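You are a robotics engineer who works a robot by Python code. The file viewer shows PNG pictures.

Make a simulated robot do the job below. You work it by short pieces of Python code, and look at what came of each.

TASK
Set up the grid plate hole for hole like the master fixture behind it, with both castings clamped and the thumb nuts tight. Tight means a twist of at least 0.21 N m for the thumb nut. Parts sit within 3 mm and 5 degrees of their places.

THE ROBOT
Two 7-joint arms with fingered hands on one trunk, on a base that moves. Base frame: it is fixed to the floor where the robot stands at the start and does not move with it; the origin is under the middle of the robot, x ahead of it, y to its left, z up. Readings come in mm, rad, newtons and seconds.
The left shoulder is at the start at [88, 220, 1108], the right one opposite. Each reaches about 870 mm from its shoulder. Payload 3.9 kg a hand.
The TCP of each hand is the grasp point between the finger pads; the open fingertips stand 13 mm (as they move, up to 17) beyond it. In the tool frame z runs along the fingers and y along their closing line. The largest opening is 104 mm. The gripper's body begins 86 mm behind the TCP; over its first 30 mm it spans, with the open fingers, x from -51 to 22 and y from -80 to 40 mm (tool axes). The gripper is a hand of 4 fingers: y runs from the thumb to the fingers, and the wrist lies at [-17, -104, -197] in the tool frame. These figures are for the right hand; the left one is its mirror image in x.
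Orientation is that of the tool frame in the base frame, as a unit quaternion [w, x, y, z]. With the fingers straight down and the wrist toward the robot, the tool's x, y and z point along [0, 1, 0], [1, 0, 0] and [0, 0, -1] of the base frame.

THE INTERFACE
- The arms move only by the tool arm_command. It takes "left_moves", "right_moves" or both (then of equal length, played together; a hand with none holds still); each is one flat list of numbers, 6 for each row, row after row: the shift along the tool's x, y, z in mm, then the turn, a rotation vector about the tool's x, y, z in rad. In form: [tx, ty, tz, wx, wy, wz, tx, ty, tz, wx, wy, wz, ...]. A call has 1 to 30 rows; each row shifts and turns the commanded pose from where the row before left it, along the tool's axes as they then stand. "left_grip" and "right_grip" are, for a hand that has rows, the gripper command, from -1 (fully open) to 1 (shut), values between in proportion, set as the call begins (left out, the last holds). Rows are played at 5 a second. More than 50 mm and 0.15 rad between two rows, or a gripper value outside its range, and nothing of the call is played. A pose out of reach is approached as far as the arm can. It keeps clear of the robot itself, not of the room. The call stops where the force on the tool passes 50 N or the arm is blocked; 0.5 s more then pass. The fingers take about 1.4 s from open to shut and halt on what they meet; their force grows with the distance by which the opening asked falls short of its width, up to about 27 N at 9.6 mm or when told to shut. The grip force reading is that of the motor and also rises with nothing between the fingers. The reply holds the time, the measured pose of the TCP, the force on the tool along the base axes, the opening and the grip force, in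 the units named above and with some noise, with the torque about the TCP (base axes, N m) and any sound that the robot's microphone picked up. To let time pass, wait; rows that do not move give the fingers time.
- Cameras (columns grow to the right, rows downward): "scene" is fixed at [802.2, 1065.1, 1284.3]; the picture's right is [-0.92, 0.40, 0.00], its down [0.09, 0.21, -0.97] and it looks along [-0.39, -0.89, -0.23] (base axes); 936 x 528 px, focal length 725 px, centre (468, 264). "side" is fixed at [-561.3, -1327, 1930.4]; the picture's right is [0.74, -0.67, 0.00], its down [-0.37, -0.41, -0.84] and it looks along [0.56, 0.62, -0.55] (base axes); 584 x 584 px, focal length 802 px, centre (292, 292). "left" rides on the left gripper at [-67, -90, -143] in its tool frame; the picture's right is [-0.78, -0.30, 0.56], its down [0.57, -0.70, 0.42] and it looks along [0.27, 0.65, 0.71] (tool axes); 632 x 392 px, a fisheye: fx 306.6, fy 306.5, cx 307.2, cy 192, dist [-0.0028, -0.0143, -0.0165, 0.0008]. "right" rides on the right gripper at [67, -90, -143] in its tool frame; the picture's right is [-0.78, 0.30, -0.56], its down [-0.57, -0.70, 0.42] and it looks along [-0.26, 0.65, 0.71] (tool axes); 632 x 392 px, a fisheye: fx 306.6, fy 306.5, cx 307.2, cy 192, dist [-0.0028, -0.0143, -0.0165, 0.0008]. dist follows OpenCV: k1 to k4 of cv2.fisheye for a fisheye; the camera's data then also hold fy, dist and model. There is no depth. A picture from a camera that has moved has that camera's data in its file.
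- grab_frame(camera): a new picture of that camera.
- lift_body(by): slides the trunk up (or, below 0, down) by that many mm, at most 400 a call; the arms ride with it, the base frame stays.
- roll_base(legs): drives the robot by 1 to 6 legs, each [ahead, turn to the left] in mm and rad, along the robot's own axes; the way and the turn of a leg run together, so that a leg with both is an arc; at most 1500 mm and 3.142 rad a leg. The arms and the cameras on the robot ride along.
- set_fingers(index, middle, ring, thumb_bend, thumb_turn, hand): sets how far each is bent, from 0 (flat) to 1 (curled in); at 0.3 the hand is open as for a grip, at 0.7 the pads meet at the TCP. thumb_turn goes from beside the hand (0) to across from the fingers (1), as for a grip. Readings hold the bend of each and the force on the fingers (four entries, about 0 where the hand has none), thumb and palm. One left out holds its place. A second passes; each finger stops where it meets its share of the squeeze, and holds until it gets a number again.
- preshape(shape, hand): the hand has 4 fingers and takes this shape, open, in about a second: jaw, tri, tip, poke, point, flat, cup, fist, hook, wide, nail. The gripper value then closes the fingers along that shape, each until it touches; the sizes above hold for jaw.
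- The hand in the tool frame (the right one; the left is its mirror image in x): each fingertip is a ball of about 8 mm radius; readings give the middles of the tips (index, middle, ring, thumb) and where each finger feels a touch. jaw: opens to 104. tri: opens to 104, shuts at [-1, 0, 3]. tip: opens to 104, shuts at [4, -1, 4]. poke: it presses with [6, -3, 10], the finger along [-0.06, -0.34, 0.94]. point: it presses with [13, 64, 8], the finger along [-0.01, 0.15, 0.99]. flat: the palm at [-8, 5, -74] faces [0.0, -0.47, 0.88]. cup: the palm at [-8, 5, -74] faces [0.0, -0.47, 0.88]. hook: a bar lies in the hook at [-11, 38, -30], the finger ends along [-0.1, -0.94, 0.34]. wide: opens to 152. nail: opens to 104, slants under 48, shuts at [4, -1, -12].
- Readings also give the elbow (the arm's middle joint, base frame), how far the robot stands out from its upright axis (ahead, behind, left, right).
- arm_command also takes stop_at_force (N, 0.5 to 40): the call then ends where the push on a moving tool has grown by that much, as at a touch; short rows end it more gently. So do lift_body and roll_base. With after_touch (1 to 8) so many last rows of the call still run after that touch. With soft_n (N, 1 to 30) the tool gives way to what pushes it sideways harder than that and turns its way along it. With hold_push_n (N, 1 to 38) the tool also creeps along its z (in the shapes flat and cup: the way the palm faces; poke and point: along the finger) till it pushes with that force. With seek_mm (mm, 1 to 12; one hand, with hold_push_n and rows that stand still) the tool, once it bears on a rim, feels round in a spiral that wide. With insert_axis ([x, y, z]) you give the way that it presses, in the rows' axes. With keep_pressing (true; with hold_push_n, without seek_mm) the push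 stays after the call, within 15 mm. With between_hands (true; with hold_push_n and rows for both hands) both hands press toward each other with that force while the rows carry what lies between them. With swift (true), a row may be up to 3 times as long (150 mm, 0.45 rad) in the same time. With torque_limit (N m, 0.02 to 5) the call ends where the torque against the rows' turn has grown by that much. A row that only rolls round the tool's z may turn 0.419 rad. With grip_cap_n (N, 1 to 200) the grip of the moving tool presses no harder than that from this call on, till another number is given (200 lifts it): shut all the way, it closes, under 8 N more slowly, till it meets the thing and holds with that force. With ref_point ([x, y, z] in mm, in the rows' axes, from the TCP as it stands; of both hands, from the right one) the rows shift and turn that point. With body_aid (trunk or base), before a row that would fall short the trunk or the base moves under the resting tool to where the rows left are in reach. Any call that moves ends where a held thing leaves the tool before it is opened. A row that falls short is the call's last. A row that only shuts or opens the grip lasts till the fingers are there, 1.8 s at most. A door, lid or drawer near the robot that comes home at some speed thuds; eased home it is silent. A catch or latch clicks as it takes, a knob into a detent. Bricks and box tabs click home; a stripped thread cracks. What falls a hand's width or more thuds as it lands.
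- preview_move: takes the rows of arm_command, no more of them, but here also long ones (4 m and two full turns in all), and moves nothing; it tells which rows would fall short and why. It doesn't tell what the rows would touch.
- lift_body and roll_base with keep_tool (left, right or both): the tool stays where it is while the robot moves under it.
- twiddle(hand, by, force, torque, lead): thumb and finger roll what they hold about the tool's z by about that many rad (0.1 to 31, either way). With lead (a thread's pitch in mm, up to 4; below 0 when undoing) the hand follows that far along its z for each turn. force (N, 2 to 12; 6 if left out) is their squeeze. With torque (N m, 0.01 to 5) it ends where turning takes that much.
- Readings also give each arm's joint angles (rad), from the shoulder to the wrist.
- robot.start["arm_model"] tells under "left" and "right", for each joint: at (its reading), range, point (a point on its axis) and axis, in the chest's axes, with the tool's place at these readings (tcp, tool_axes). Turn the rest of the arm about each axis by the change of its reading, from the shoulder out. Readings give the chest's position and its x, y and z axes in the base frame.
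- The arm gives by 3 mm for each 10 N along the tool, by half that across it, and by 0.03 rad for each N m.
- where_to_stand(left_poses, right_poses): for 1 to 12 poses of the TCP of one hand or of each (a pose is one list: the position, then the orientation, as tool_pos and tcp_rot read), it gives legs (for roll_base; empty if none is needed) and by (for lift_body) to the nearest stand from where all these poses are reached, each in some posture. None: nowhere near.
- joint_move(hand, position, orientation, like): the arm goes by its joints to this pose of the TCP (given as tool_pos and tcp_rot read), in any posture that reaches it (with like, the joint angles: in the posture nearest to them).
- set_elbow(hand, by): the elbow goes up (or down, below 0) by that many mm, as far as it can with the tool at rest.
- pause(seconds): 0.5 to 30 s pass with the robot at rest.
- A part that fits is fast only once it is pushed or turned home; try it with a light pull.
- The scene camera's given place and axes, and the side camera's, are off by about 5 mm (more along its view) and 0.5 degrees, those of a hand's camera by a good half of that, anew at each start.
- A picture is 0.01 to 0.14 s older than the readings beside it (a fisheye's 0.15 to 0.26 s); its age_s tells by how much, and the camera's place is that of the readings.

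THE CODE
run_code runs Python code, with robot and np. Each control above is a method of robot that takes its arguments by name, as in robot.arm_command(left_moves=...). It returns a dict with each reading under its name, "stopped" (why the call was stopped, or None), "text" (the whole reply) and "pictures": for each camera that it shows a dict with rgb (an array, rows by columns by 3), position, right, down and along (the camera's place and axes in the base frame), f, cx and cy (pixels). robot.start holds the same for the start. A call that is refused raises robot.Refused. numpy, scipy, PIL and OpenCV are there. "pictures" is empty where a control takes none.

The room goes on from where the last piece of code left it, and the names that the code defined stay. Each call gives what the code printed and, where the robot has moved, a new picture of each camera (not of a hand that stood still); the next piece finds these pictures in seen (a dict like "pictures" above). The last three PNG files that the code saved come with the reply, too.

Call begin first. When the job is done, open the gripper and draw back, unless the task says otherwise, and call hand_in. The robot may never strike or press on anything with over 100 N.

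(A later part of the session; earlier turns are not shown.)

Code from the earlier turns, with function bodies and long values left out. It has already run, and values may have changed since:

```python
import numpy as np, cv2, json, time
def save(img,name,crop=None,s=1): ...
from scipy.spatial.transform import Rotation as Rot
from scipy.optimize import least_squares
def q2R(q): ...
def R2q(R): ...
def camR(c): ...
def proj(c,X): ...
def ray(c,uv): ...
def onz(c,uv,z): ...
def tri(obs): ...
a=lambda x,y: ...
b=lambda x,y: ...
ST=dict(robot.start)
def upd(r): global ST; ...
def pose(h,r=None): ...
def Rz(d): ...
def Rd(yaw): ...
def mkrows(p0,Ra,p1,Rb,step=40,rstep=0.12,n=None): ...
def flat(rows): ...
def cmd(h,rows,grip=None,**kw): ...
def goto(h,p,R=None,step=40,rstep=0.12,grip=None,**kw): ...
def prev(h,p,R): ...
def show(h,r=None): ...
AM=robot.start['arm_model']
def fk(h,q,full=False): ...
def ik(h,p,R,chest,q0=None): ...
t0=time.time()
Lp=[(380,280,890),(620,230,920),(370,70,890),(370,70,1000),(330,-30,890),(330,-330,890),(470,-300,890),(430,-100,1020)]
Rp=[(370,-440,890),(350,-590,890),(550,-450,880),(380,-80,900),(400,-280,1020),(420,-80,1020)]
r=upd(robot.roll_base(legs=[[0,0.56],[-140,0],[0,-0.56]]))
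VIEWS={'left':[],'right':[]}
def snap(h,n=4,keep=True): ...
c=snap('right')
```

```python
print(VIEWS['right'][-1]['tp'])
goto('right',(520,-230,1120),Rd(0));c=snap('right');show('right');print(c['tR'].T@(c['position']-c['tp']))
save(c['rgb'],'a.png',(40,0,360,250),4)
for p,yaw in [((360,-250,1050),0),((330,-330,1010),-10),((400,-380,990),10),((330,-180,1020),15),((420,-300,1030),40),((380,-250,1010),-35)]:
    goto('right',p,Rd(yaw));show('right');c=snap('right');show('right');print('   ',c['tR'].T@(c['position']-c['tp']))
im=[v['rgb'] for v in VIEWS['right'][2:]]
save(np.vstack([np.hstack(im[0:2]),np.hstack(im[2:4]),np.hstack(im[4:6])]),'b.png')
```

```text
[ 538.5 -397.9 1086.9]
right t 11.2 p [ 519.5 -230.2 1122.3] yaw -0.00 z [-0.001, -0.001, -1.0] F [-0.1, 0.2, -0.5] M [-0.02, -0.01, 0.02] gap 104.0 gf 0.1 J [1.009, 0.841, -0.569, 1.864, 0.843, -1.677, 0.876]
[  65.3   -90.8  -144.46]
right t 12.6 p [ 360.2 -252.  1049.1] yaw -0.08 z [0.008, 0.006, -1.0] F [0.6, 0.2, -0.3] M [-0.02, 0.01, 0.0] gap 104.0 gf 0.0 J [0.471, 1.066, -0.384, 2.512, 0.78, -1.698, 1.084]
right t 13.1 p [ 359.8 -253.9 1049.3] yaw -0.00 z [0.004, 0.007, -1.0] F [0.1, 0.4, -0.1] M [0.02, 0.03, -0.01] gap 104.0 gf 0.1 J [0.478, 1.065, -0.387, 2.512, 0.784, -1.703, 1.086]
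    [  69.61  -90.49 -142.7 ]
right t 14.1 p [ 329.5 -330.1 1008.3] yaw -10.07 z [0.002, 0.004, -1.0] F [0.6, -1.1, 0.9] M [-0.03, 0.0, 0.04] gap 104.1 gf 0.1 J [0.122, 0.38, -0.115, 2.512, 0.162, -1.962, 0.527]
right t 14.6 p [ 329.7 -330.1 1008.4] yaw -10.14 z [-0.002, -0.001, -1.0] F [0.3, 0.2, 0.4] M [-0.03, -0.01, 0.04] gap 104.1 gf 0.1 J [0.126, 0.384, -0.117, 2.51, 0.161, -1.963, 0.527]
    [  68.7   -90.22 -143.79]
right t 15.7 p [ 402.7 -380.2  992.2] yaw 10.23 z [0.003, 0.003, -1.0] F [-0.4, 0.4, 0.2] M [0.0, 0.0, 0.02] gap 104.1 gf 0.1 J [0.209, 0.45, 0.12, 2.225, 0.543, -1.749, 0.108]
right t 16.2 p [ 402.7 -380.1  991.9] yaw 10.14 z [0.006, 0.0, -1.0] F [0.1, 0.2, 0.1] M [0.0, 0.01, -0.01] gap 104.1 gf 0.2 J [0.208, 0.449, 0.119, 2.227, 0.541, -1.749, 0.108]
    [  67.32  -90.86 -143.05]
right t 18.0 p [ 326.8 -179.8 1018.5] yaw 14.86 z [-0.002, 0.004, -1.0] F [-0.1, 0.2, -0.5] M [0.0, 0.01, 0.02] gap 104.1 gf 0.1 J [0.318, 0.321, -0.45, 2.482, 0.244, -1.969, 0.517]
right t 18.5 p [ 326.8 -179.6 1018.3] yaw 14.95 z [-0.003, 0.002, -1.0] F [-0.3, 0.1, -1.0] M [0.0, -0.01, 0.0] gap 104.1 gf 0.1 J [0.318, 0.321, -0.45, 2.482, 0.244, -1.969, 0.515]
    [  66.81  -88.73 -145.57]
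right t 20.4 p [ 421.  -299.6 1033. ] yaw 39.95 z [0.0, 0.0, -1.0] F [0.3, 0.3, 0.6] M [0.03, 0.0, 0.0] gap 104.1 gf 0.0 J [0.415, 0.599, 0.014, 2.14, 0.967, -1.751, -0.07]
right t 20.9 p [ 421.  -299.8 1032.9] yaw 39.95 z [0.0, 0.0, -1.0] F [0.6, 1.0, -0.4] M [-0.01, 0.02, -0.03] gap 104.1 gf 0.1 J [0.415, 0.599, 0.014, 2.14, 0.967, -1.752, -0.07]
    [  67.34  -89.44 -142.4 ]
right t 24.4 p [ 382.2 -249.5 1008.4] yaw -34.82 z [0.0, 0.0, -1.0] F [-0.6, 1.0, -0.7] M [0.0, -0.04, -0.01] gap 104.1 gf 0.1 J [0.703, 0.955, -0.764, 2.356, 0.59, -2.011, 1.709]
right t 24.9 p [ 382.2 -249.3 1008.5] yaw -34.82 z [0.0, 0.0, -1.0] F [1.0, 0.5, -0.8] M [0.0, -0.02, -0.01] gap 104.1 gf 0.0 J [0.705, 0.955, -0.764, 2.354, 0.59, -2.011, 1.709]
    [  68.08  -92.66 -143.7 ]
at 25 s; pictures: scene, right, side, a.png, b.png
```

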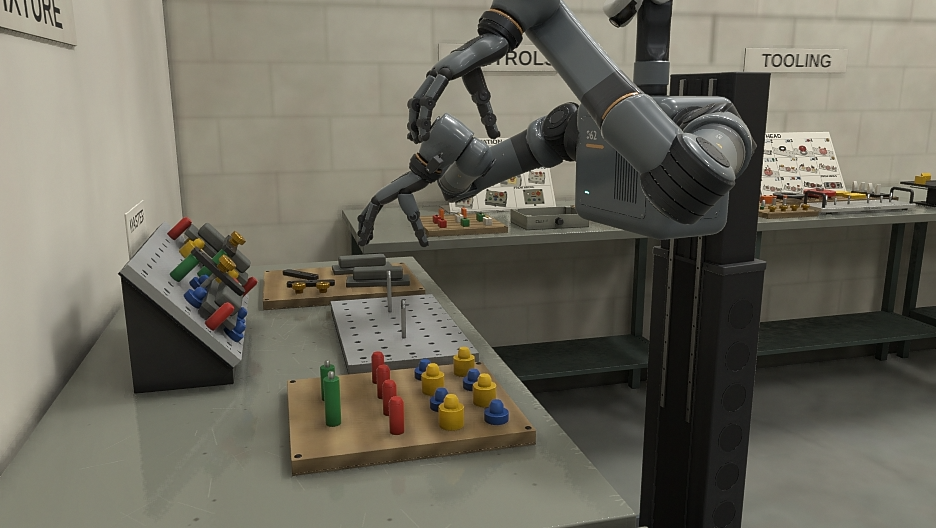

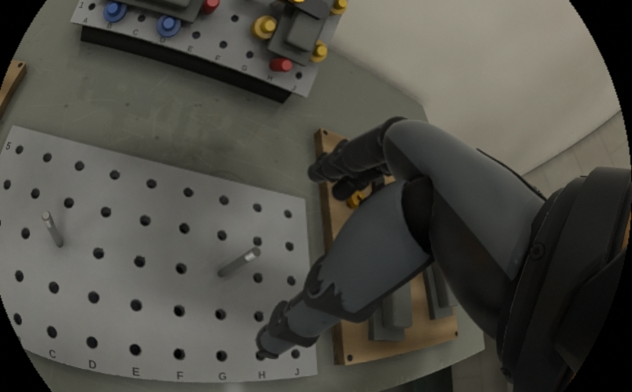

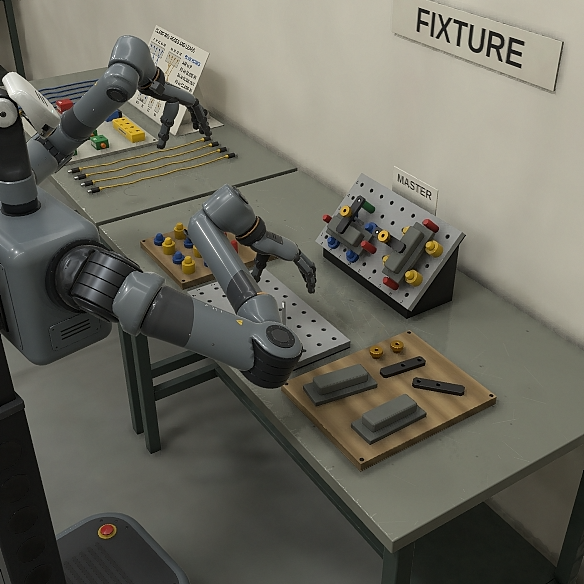

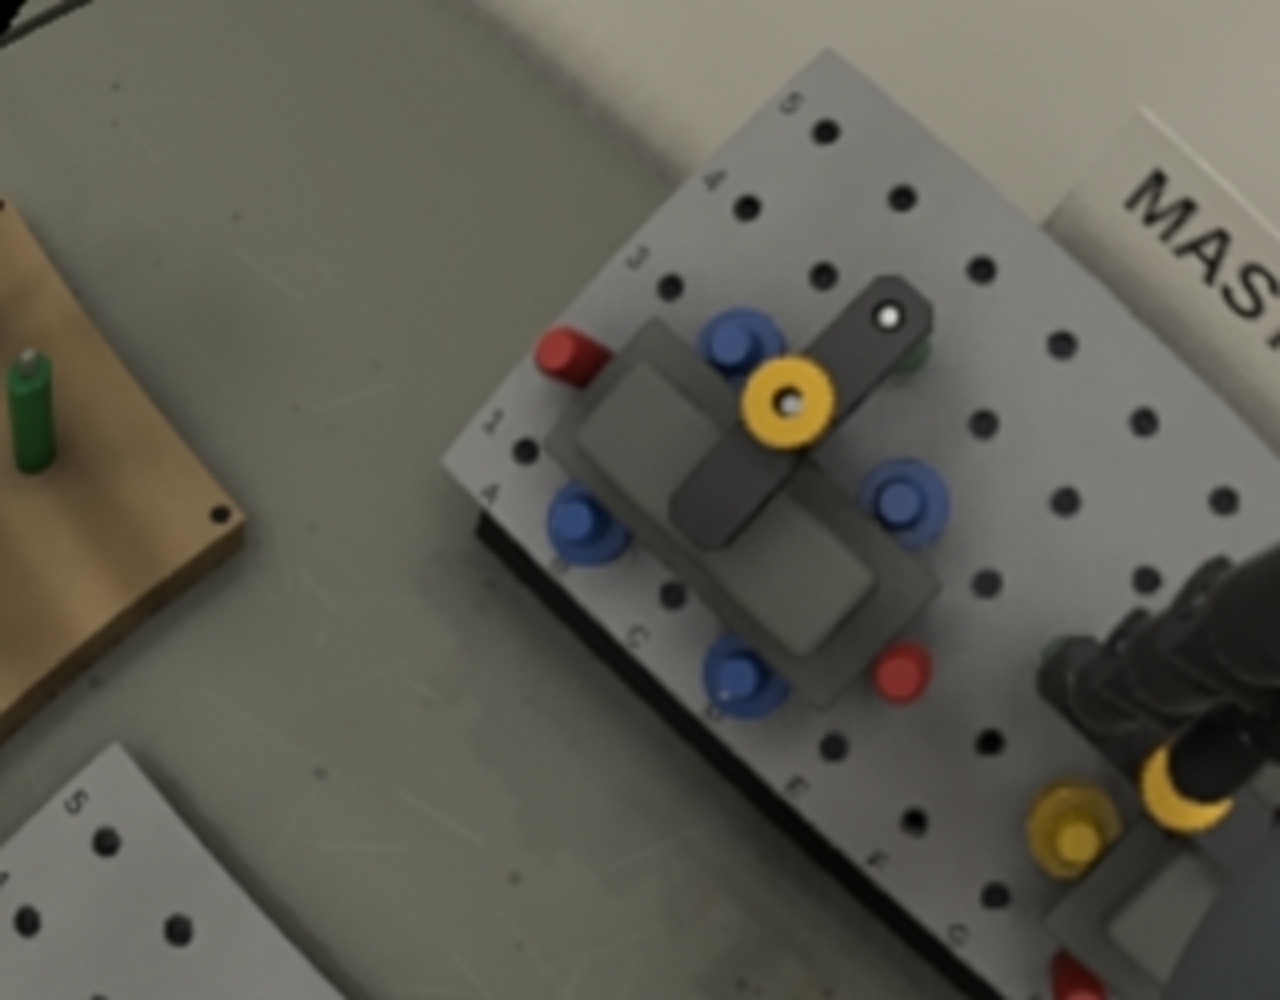

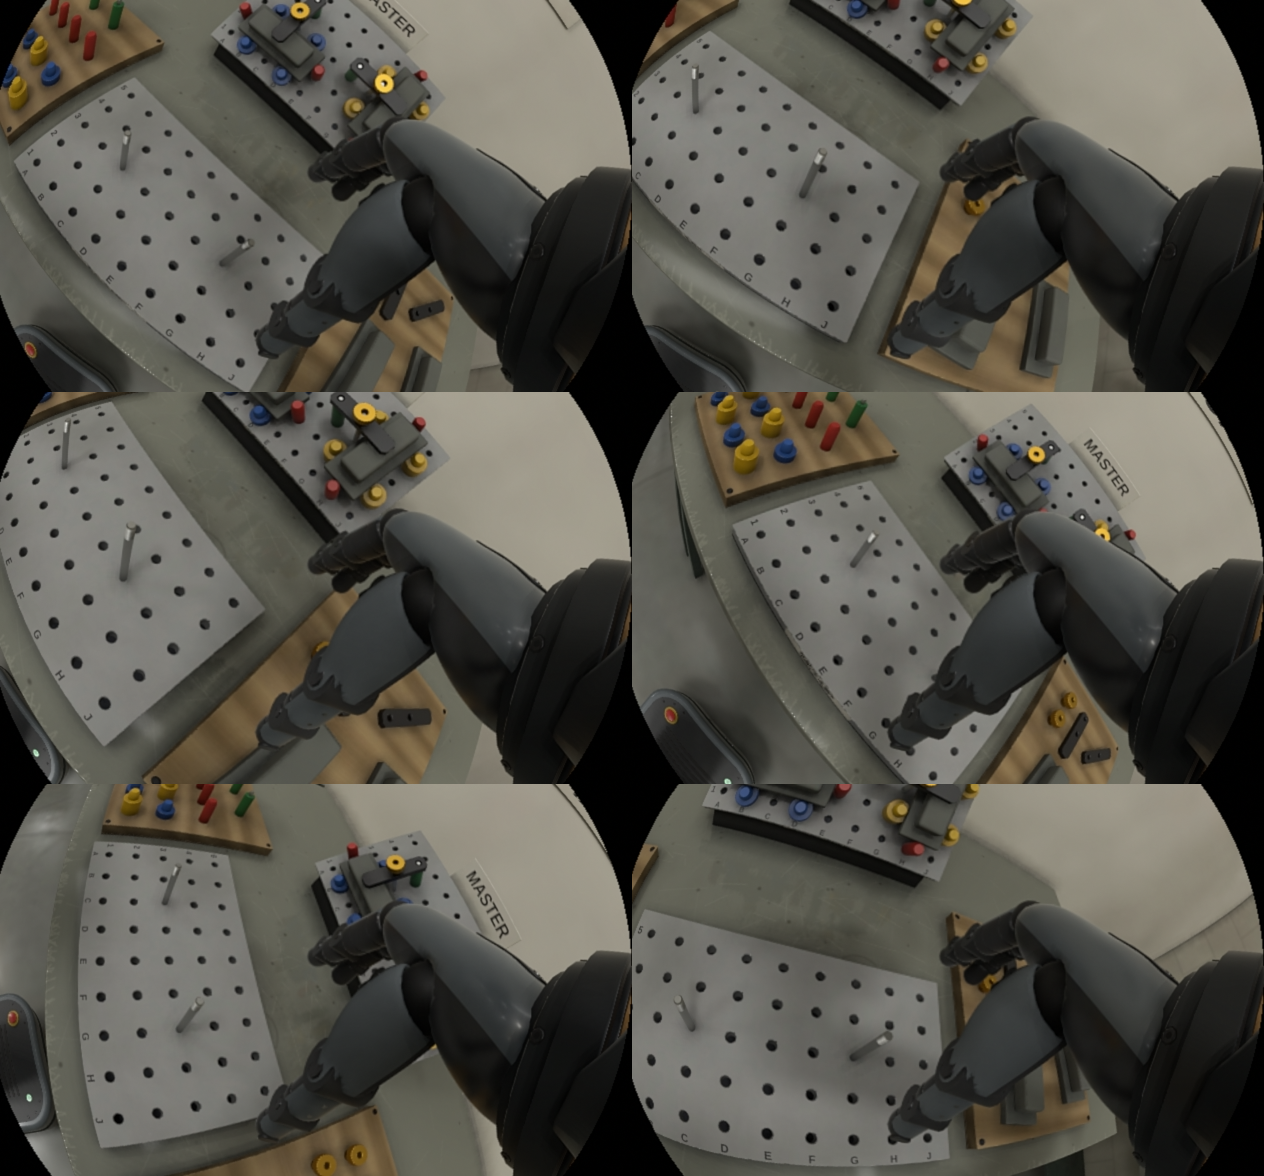

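```python
COLS='ABCDEFGHJ'
PL=dict(c=np.array([413.5,-164.,867.5]),yaw=-9.2,pitch=40.)
def hole(name,PL_=None):
    P_=PL_ or PL
    i=COLS.index(name[0]);j=int(name[1])-1
    return P_['c']+Rz(P_['yaw'])@np.array([(j-2)*P_['pitch'],-(i-4)*P_['pitch'],0])
NAMES=[c+str(j) for c in COLS for j in range(1,6) if c+str(j) not in('C3','G3')]
def blobs(c):
    g=cv2.cvtColor(c['rgb'],cv2.COLOR_RGB2GRAY).astype(np.float32)
    bg=cv2.morphologyEx(g,cv2.MORPH_CLOSE,cv2.getStructuringElement(cv2.MORPH_ELLIPSE,(27,27)))
    d=1-g/np.maximum(bg,1)
    n,lab,st,cen=cv2.connectedComponentsWithStats((d>0.4).astype(np.uint8))
    out=[]
    for i in range(1,n):
        x,y,w,h,a=st[i]
        if a<12 or a>420 or a<0.55*w*h or max(w,h)>2.2*min(w,h):continue
        if x<3 or y<3 or x+w>629 or y+h>389: continue
        m=cv2.dilate((lab[y-3:y+h+3,x-3:x+w+3]==i).astype(np.uint8),np.ones((3,3),np.uint8))>0
        G=g[y-3:y+h+3,x-3:x+w+3];ring=G[~m];b=np.median(ring)
        if b<60 or np.percentile(ring,5)<0.78*b or np.percentile(ring,97)>1.25*b: continue
        W=np.clip((1-G/b-0.12)/0.36,0,1)*m
        yy,xx=np.mgrid[y-3:y+h+3,x-3:x+w+3]
        out.append([(W*xx).sum()/W.sum(),(W*yy).sum()/W.sum(),W.sum()])
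    return np.array(out)
def match(c,names=None,tol=9):
    names=names or NAMES
    B=blobs(c);uv=proj(c,[hole(n) for n in names]);o=[]
    if len(B)==0: return o
    for n,p in zip(names,uv):
        d=np.linalg.norm(B[:,:2]-p,axis=1);k=d.argmin()
        if d[k]<tol:o.append((n,B[k,:2],B[k,2]))
    return o
def withpose(c,pos,R):
    c=dict(c);c['position']=pos;c['right'],c['down'],c['along']=R[:,0],R[:,1],R[:,2];return c
def pnp(c,m):
    X=np.array([hole(x[0]) for x in m]);U=np.array([x[1] for x in m]);R=camR(c)
    f=lambda x:(proj(withpose(c,c['position']+x[:3],Rot.from_rotvec(x[3:]).as_matrix()@R),X)-U).ravel()
    s=least_squares(f,np.zeros(6),loss='soft_l1',f_scale=0.3,x_scale=[1,1,1,.005,.005,.005])
    return withpose(c,c['position']+s.x[:3],Rot.from_rotvec(s.x[3:]).as_matrix()@R),s.x,np.sqrt(np.mean(s.fun**2))
for c in VIEWS['right'][1:]:
    c['m']=match(c)
    if len(c['m'])>8:
        c2,x,e=pnp(c,c['m']);print(len(c['m']),x[:3],np.degrees(x[3:]),round(e,3))
```

```text
30 [ 4.45 -0.15 -2.23] [0.09 0.4  0.11] 0.067
40 [ 3.04 -1.04 -1.29] [-0.06  0.14 -0.13] 0.109
39 [ 2.81 -0.83 -1.84] [ 0.13  0.22 -0.05] 0.064
38 [ 2.58 -1.53 -1.99] [-0.04  0.37  0.1 ] 0.071
32 [ 2.2  -1.05 -3.71] [-0.1   0.21  0.08] 0.107
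42 [ 2.45 -3.77 -1.97] [-0.16  0.15  0.11] 0.086
36 [ 3.71  0.59 -2.54] [0.13 0.19 0.  ] 0.109
at 25 s; pictures: none, as the robot has not moved
```

```python
def handeye(V,ref):
    # V: views with pnp pose relative to current PL
    def f(x):
        Rp=Rot.from_rotvec(x[9:12]).as_matrix();o=[]
        for c in V:
            pc=PL['c']+x[6:9]+Rp@(c['pnp']['position']-PL['c']);Rc=Rp@camR(c['pnp'])
            if ref=='tcp': p0,Rr0=c['tp'],c['tR'];pe=p0+Rr0@(HE0[c['h']][0]+x[:3]);Re=Rr0@Rot.from_rotvec(x[3:6]).as_matrix()@HE0[c['h']][1]
            else: p0,Rr0=c['position'],camR(c);pe=p0+Rr0@x[:3];Re=Rr0@Rot.from_rotvec(x[3:6]).as_matrix()
            o.append(np.r_[pc-pe,200*Rot.from_matrix(Rc@Re.T).as_rotvec()])
        return np.r_[np.ravel(o),x[:3]*0.05,x[9:11]*2000]
    s=least_squares(f,np.zeros(12),x_scale=[1,1,1,.005,.005,.005]*2)
    return s.x,s.fun[:6*len(V)].reshape(-1,6)
def orth(R):
    u,_,vt=np.linalg.svd(R);return u@vt
HE0={'right':(np.array([67,-90,-143.]),orth(np.mean([c['tR'].T@camR(c) for c in VIEWS['right']],0)))}
V=VIEWS['right'][1:]
for c in V:c['pnp']=pnp(c,c['m'])[0]
for ref in('tcp','cam'):
    x,res=handeye(V,ref);print(ref,x[:3],np.degrees(x[3:6]),x[6:9],np.degrees(x[9:]));print(res)
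for c in V:
    print(c['tR'].T@(c['position']-c['tp']),np.degrees(Rot.from_matrix(c['tR'].T@camR(c)@HE0['right'][1].T).as_rotvec()))
```

```text
tcp [-1.32 -5.04  3.06] [ 0.28 -0.01 -0.61] [-7.89 -0.15 -1.51] [-0.   -0.    0.58]
[[ 0.81 -0.46  0.78  0.16  0.32  0.1 ]
 [-0.08  1.31 -0.   -0.42 -0.14 -0.14]
 [ 1.04 -0.41  0.49  0.25 -0.34 -0.03]
 [ 0.19 -0.42 -0.36  0.22  0.42  0.3 ]
 [-0.11 -0.36  0.4   0.06 -0.16 -0.04]
 [-0.75 -0.06 -1.01 -0.07 -0.09 -0.2 ]
 [-1.1   0.4  -0.29 -0.23  0.08  0.01]]
cam [-2.33  1.45 -1.99] [-0.19 -0.17 -0.07] [-5.88  2.36  1.74] [ 0.   -0.   -0.01]
[[ 1.56  0.68  0.    0.29  0.48  0.26]
 [ 0.15 -0.16  0.93 -0.25 -0.43 -0.57]
 [-0.41 -0.44  0.38  0.26 -0.12 -0.29]
 [-0.13 -0.11  0.24 -0.01  0.39  0.25]
 [-0.4   0.66 -1.5  -0.14 -0.18  0.18]
 [-0.21 -0.64  0.25 -0.01 -0.21  0.26]
 [-0.56  0.01 -0.31 -0.08 -0.04 -0.1 ]]
[  65.3   -90.8  -144.46] [-0.03 -0.05  0.05]
[  69.61  -90.49 -142.7 ] [ 0.1  -0.06 -0.12]
[  68.7   -90.22 -143.79] [-0.05 -0.01 -0.07]
[  67.32  -90.86 -143.05] [ 0.01  0.05 -0.01]
[  66.81  -88.73 -145.57] [0.   0.04 0.06]
[  67.34  -89.44 -142.4 ] [ 0.05 -0.01  0.13]
[  68.08  -92.66 -143.7 ] [ 0.02 -0.07 -0.03]
at 25 s; pictures: none, as the robot has not moved
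```

```python
def show(h,r=None):
    r=r or ST;p,R=pose(h,r)
    print(h,'t',r['clock'],'p',p,'yaw %.2f'%np.degrees(np.arctan2(R[1,1],R[0,1])),'z',R[:2,2].round(3).tolist(),'F',r[h+'_wrist_force'],'M',r[h+'_moment'],'gap',r[h+'_finger_gap'],'gf',r[h+'_grip_force'],'J',np.array(r[h+'_joint angles']),'elb',np.array(r[h+'_elbow']).round().tolist())
def Rt(yaw,rx=0,ry=0): return Rot.from_rotvec(np.radians([rx,ry,0])).as_matrix()@Rd(yaw)
PL['c']=PL['c']+[-6,1.5,0]
for p,R in [((430,-300,1020),Rt(0,0,-20)),((430,-330,1010),Rt(10,-20,-10)),((400,-260,1010),Rt(10,20,-10)),((440,-380,960),Rt(30,0,0)),((400,-420,960),Rt(0,0,0))]:
    goto('right',p,R);c=snap('right');show('right')
NR=len(VIEWS['right'])
for p,R in [((420,-520,1030),Rt(-10)),((400,-640,1030),Rt(-10)),((520,-560,990),Rt(-10)),((520,-700,1000),Rt(20))]:
    goto('right',p,R);c=snap('right');show('right')
im=[v['rgb'] for v in VIEWS['right'][NR:]]
save(np.vstack([np.hstack(im[0:2]),np.hstack(im[2:4])]),'b.png')
V=VIEWS['right'][1:NR]
for c in V:
    c['m']=match(c);c['pnp'],x,e=pnp(c,c['m']);print(len(c['m']),round(e,3),end='; ')
for ref in('tcp','cam'):
    x,res=handeye(V,ref);print(ref,x[:3],np.degrees(x[3:6]),x[6:9],np.degrees(x[9:]));print(res.std(0))
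```

```text
right t 27.2 p [ 429.2 -300.8 1021.4] yaw 0.11 z [0.34, -0.003] F [0.4, -0.2, -0.1] M [0.03, 0.0, 0.02] gap 104.1 gf 0.0 J [ 0.34  1.42 -0.58  2.41  0.35 -1.07  1.3 ] elb [27.0, -575.0, 1152.0]
right t 28.8 p [ 429.6 -328.4 1008.7] yaw 11.24 z [0.173, -0.343] F [0.2, -0.7, 0.3] M [0.0, -0.01, 0.04] gap 104.1 gf 0.1 J [ 0.61  1.38 -0.76  2.35  0.54 -1.33  0.9 ] elb [71.0, -564.0, 1163.0]
right t 30.9 p [ 400.6 -260.2 1011.8] yaw 7.84 z [0.169, 0.338] F [0.0, -0.3, -0.9] M [0.01, -0.01, -0.03] gap 104.1 gf 0.0 J [ 0.18  1.54 -0.41  2.42  0.75 -0.67  1.21] elb [5.0, -582.0, 1181.0]
right t 32.9 p [ 440.8 -379.3  958.8] yaw 30.15 z [0.001, 0.006] F [-0.4, 0.1, 0.3] M [-0.03, -0.02, 0.0] gap 104.1 gf 0.0 J [ 0.5   1.56 -0.62  2.06  1.42 -0.78  0.17] elb [31.0, -575.0, 1202.0]
right t 34.7 p [ 399.1 -419.7  959.4] yaw -0.24 z [-0.001, -0.004] F [-0.5, -0.2, -0.2] M [0.0, 0.0, -0.04] gap 104.1 gf 0.0 J [ 0.26  1.82 -0.58  2.27  0.96 -0.73  1.05] elb [-13.0, -579.0, 1258.0]
right t 36.6 p [ 417.3 -520.2 1028.8] yaw -9.82 z [0.0, 0.0] F [-0.1, 0.3, 0.8] M [0.02, -0.01, 0.03] gap 104.1 gf 0.1 J [ 0.31  2.04 -0.53  2.1   1.38 -0.67  0.85] elb [-29.0, -561.0, 1318.0]
right t 38.4 p [ 402.3 -640.4 1031.6] yaw -10.14 z [-0.001, 0.002] F [0.5, 0.0, -0.7] M [-0.03, 0.02, 0.0] gap 104.1 gf 0.0 J [ 0.35  2.08 -0.67  1.82  1.8  -0.58  0.33] elb [-33.0, -553.0, 1327.0]
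right t 40.3 p [ 519.4 -560.3  990.4] yaw -10.14 z [-0.001, 0.002] F [0.1, 0.1, 0.2] M [0.03, 0.0, 0.0] gap 104.1 gf 0.1 J [ 0.65  1.47 -0.68  1.61  1.21 -0.95  0.58] elb [62.0, -571.0, 1185.0]
right t 44.4 p [ 519.4 -697.  1000.6] yaw 19.79 z [0.008, -0.006] F [-0.6, 0.0, 0.8] M [-0.01, 0.01, 0.02] gap 104.1 gf 0.0 J [ 1.12  1.06 -0.35  0.36  1.4  -1.3  -0.96] elb [178.0, -495.0, 1202.0]
30 0.067; 40 0.109; 39 0.064; 38 0.071; 32 0.107; 42 0.086; 36 0.109; 26 0.085; 29 0.103; 33 0.079; 40 0.08; 30 0.071; tcp [-0.9  -4.65 -1.01] [ 0.29  0.01 -0.44] [-1.46 -1.39  2.47] [-0.   -0.    0.43]
[0.57 0.63 0.47 0.21 0.3  0.18]
cam [ 0.03  0.87 -3.7 ] [-0.14 -0.17 -0.13] [ 0.19 -0.23  4.36] [ 0.   -0.    0.06]
[0.81 0.54 0.74 0.18 0.25 0.28]
at 44 s; pictures: scene, right, side, b.png
```

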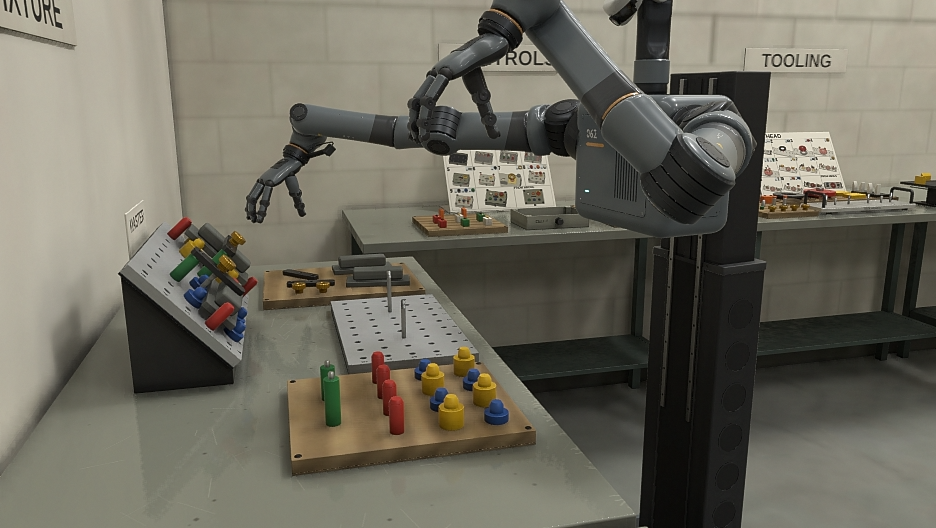

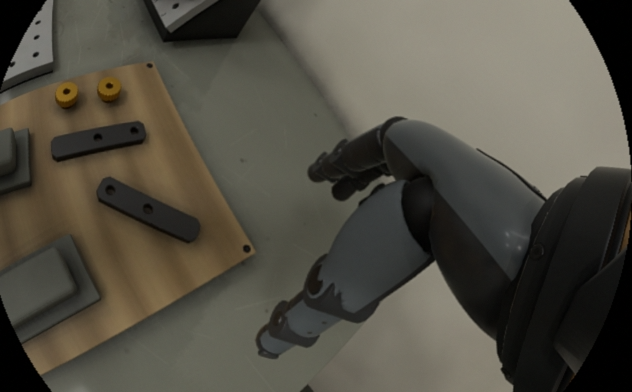

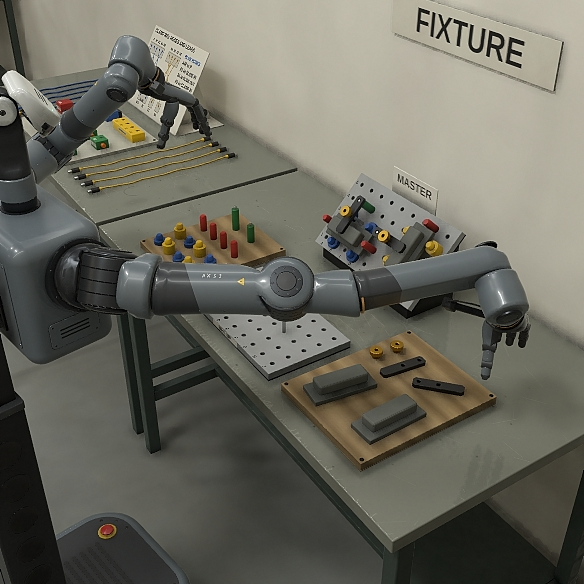

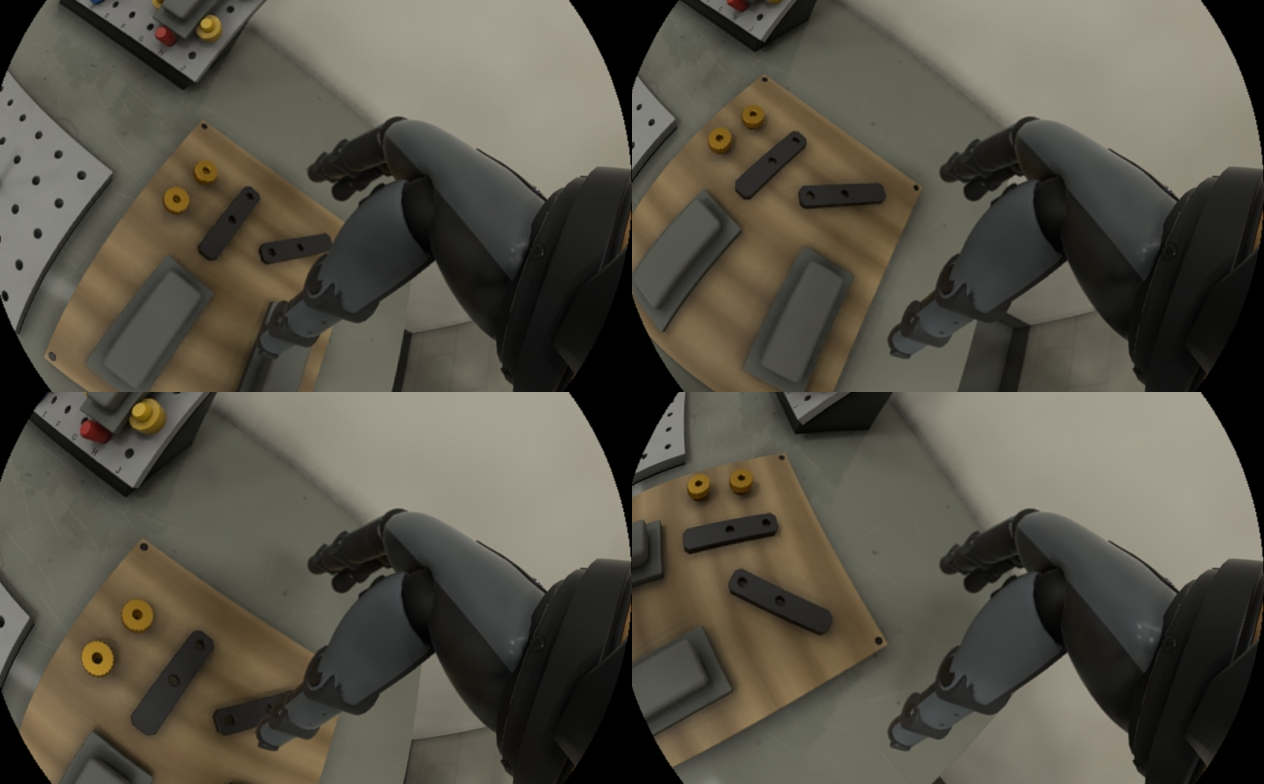

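```python
goto('right',(330,-620,1120),Rt(-10));show('right')
for p,R in [((420,20,1050),Rt(-10)),((400,-20,1010),Rt(-40)),((400,0,1000),Rt(15)),((420,-60,1020),Rt(-10,0,-20)),((420,-30,1010),Rt(-10,20,-10)),((400,-90,1020),Rt(-10,-20,-10)),((380,-150,1010),Rt(-30)),((400,-220,1010),Rt(-30)),((420,-20,990),Rt(-10))]:
    goto('left',p,R);c=snap('left');show('left')
HE0['left']=(np.array([-67,-90,-143.]),orth(np.mean([c['tR'].T@camR(c) for c in VIEWS['left']],0)))
V=VIEWS['left']
for c in V:
    c['m']=match(c,tol=11);c['pnp'],x,e=pnp(c,c['m']);print(len(c['m']),round(e,3),end='; ')
for ref in('tcp','cam'):
    x,res=handeye(V,ref);print(ref,x[:3],np.degrees(x[3:6]),x[6:9],np.degrees(x[9:]));print(res.std(0))
im=[v['rgb'] for v in V]
save(np.vstack([np.hstack(im[0:2]),np.hstack(im[2:4]),np.hstack(im[6:8])]),'b.png')
```

```text
right t 47.2 p [ 329.6 -620.  1120.5] yaw -10.14 z [-0.003, 0.0] F [-0.1, -0.1, 0.1] M [-0.02, -0.04, -0.03] gap 104.1 gf 0.1 J [-0.13  1.17  0.71  2.    1.19 -1.61  0.26] elb [-51.0, -574.0, 1102.0]
left t 49.3 p [ 420.    22.1 1051.5] yaw -10.30 z [-0.004, 0.007] F [0.2, 0.3, -0.4] M [-0.03, 0.02, 0.03] gap 104.0 gf 0.1 J [ 0.88  0.98 -0.76  2.26  0.83 -1.55  1.07] elb [164.0, 346.0, 1131.0]
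left t 51.5 p [ 398.3  -23.  1009.9] yaw -39.58 z [0.003, -0.007] F [-0.1, -0.5, -0.3] M [0.03, 0.02, 0.01] gap 104.0 gf 0.1 J [ 0.81  0.98 -0.79  2.25  0.95 -1.26  0.61] elb [156.0, 349.0, 1114.0]
left t 54.0 p [ 402.    -0.  1000.3] yaw 14.86 z [0.001, 0.002] F [-1.1, -0.5, 0.4] M [0.0, 0.01, 0.0] gap 104.0 gf 0.1 J [ 0.86  0.78 -0.93  2.23  0.55 -1.85  1.53] elb [183.0, 304.0, 1086.0]
left t 55.9 p [ 417.9  -59.6 1019.7] yaw -10.92 z [0.34, -0.001] F [0.2, -0.2, 0.1] M [0.03, -0.03, 0.01] gap 104.0 gf 0.0 J [ 0.91  0.83 -1.14  2.27  0.19 -1.49  1.33] elb [186.0, 308.0, 1100.0]
left t 57.5 p [ 421.1  -30.6 1009.9] yaw -10.92 z [0.166, 0.345] F [0.0, -0.4, -0.6] M [0.02, 0.01, -0.01] gap 104.0 gf 0.1 J [ 1.08  0.74 -1.18  2.15  0.45 -1.77  1.15] elb [216.0, 274.0, 1129.0]
left t 59.7 p [ 399.6  -89.2 1019.7] yaw -7.96 z [0.17, -0.341] F [0.4, -0.8, 0.1] M [0.0, 0.03, -0.01] gap 104.0 gf 0.0 J [ 0.73  0.83 -0.95  2.31  0.35 -1.26  1.41] elb [152.0, 321.0, 1070.0]
left t 61.6 p [ 379.8 -151.6 1009. ] yaw -30.00 z [0.003, -0.005] F [-0.2, 0.7, -0.1] M [-0.02, -0.01, 0.01] gap 104.0 gf 0.1 J [ 1.08  0.64 -1.08  2.12  0.73 -1.44  1.06] elb [227.0, 250.0, 1117.0]
left t 63.6 p [ 399.6 -219.1 1011.7] yaw -29.90 z [0.001, 0.003] F [0.4, 0.4, -0.4] M [-0.02, -0.02, -0.02] gap 104.0 gf 0.1 J [ 1.2   0.42 -1.12  1.87  0.72 -1.43  1.07] elb [245.0, 181.0, 1124.0]
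left t 65.7 p [420.  -18.3 987.7] yaw -9.98 z [-0.003, 0.0] F [0.7, 0.0, 0.2] M [0.0, -0.01, 0.02] gap 104.0 gf 0.0 J [ 0.9   0.9  -0.98  2.2   0.67 -1.46  1.19] elb [176.0, 326.0, 1113.0]
42 0.055; 40 0.079; 33 0.079; 35 0.068; 31 0.072; 31 0.06; 33 0.076; 23 0.082; 39 0.052; tcp [-1.09 -1.18  1.01] [ 0.46  0.07 -0.46] [ 0.64 -0.53  0.67] [ 0.   -0.    0.17]
[0.34 0.74 0.53 0.25 0.21 0.23]
cam [ 1.53 -0.26 -1.35] [-0.57  0.07 -0.09] [-0.61 -2.33  2.06] [-0.   -0.    0.06]
[0.79 0.69 0.63 0.18 0.21 0.14]
at 66 s; pictures: scene, right, left, side, b.png
```

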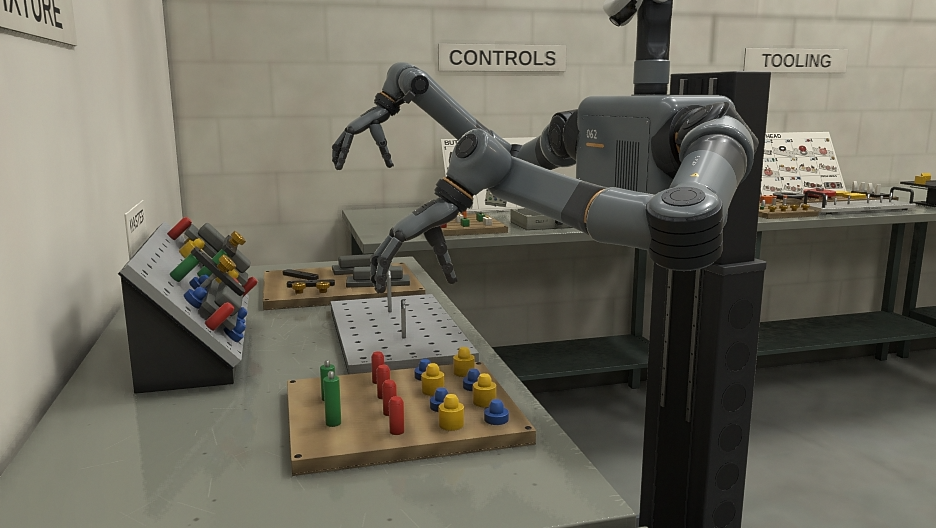

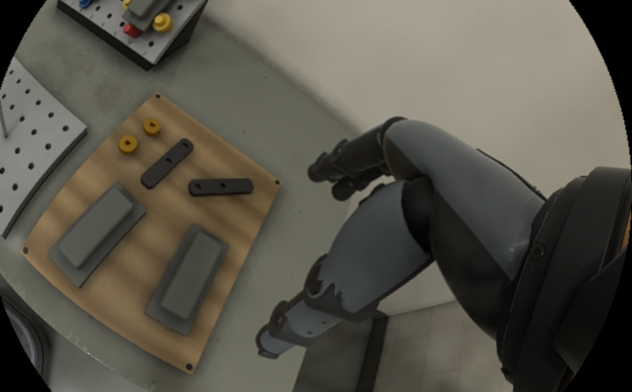

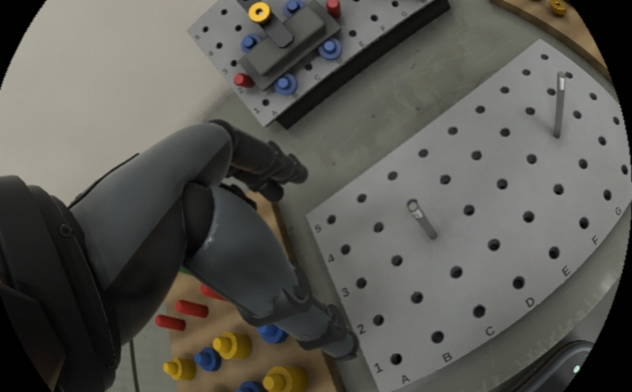

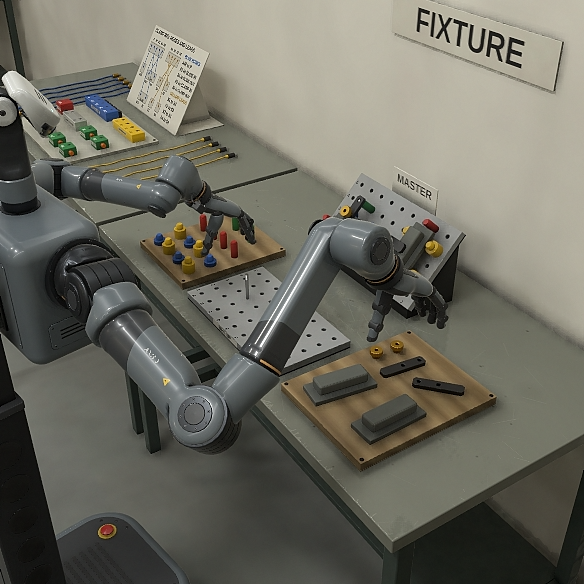

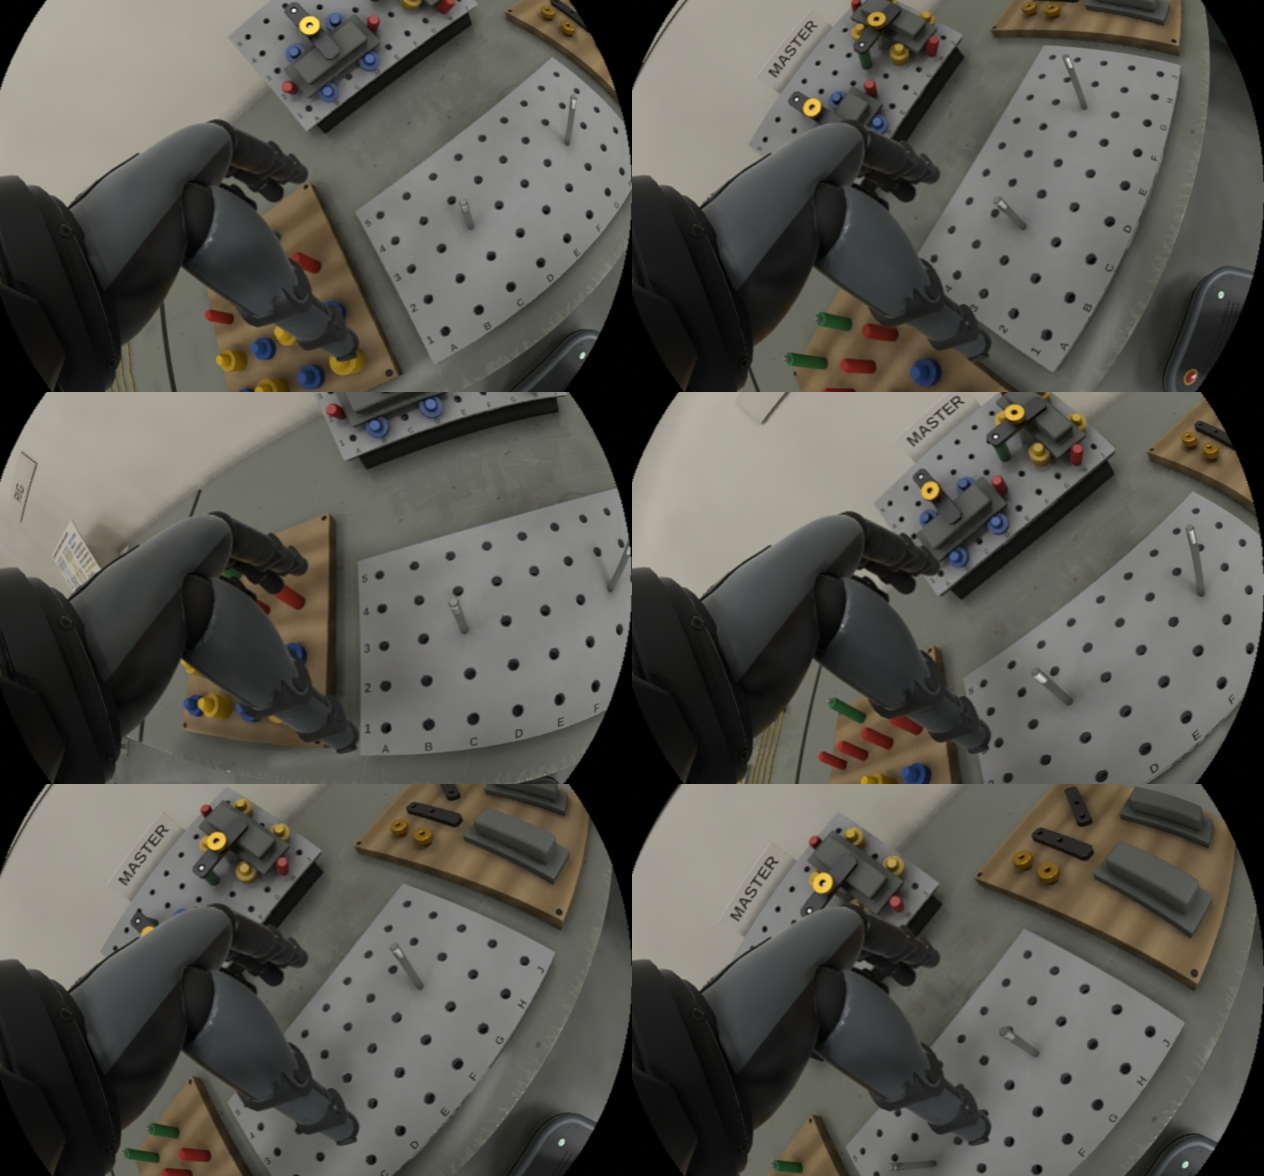

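```python
HE={};OFF={}
for h,V in (('left',VIEWS['left']),('right',VIEWS['right'][1:NR])):
    x,res=handeye(V,'tcp')
    HE[h]=(HE0[h][0]+x[:3],Rot.from_rotvec(x[3:6]).as_matrix()@HE0[h][1])
    OFF[h]=(x[6:9].copy(),Rot.from_rotvec([0,0,x[11]]).as_matrix())
def W2B(h,p,R=None):
    t,Ro=OFF[h];pb=PL['c']+t+Ro@(np.array(p,float)-PL['c'])
    return pb if R is None else (pb,Ro@R)
def B2W(h,p,R=None):
    t,Ro=OFF[h];pw=PL['c']+Ro.T@(np.array(p,float)-PL['c']-t)
    return pw if R is None else (pw,Ro.T@R)
def kin(c):
    p,R=B2W(c['h'],c['tp'],c['tR']);return withpose(c,p+R@HE[c['h']][0],R@HE[c['h']][1])
def tcp_of(c):
    R=camR(c)@HE[c['h']][1].T;return c['position']-R@HE[c['h']][0],R
r=upd(robot.preshape(shape='tip',hand='left'));print(r['left_fingertips'],r['left_bend'],r['left_finger_gap'])
NL=len(VIEWS['left'])
for p,R in [((420,200,1010),Rt(-10)),((430,300,1000),Rt(-10)),((560,260,1000),Rt(-10)),((480,270,990),Rt(-55)),((400,230,990),Rt(30))]:
    goto('left',p,R);c=snap('left');show('left')
im=[v['rgb'] for v in VIEWS['left'][NL:]]
save(np.vstack([np.hstack(im[0:2]),np.hstack(im[2:4])]),'b.png')
```

```text
[[-11.9, 58.0, 3.3], [11.7, -2.5, -43.9], [30.1, -8.0, -51.1], [-0.2, -59.7, 1.4]] [0.32, 0.92, 0.93, 0.3, 0.98] 98.1
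left t 68.8 p [ 422.5  199.1 1009.8] yaw -9.98 z [-0.003, 0.0] F [-1.0, 0.3, 0.4] M [0.03, 0.03, 0.0] gap 97.9 gf 0.0 J [ 0.52  1.59 -0.59  2.27  1.09 -0.98  0.83] elb [32.0, 432.0, 1218.0]
left t 70.2 p [430.1 299.5 997.3] yaw -9.98 z [0.004, -0.005] F [0.5, 0.0, -0.3] M [0.0, -0.04, -0.02] gap 97.9 gf 0.1 J [ 0.37  1.8  -0.54  2.12  1.35 -0.71  0.55] elb [-4.0, 429.0, 1264.0]
left t 72.7 p [ 559.9  262.8 1001.9] yaw -10.23 z [-0.001, 0.002] F [0.3, -0.3, -0.9] M [0.06, 0.02, 0.0] gap 97.9 gf 0.1 J [ 0.81  1.21 -0.71  1.64  1.17 -1.04  0.4 ] elb [121.0, 392.0, 1163.0]
left t 75.5 p [478.2 269.6 988.3] yaw -54.83 z [-0.003, 0.003] F [-0.3, 0.2, -0.4] M [-0.03, 0.01, 0.01] gap 97.9 gf 0.1 J [ 0.65  1.32 -0.49  1.65  1.8  -1.17 -0.62] elb [84.0, 411.0, 1162.0]
left t 79.0 p [399.1 227.8 992. ] yaw 30.00 z [0.009, -0.005] F [-0.1, -0.2, -0.3] M [0.06, 0.02, 0.0] gap 97.9 gf 0.0 J [ 0.51  1.51 -0.63  2.36  0.8  -1.45  1.57] elb [39.0, 429.0, 1186.0]
at 79 s; pictures: scene, left, side, b.png
```

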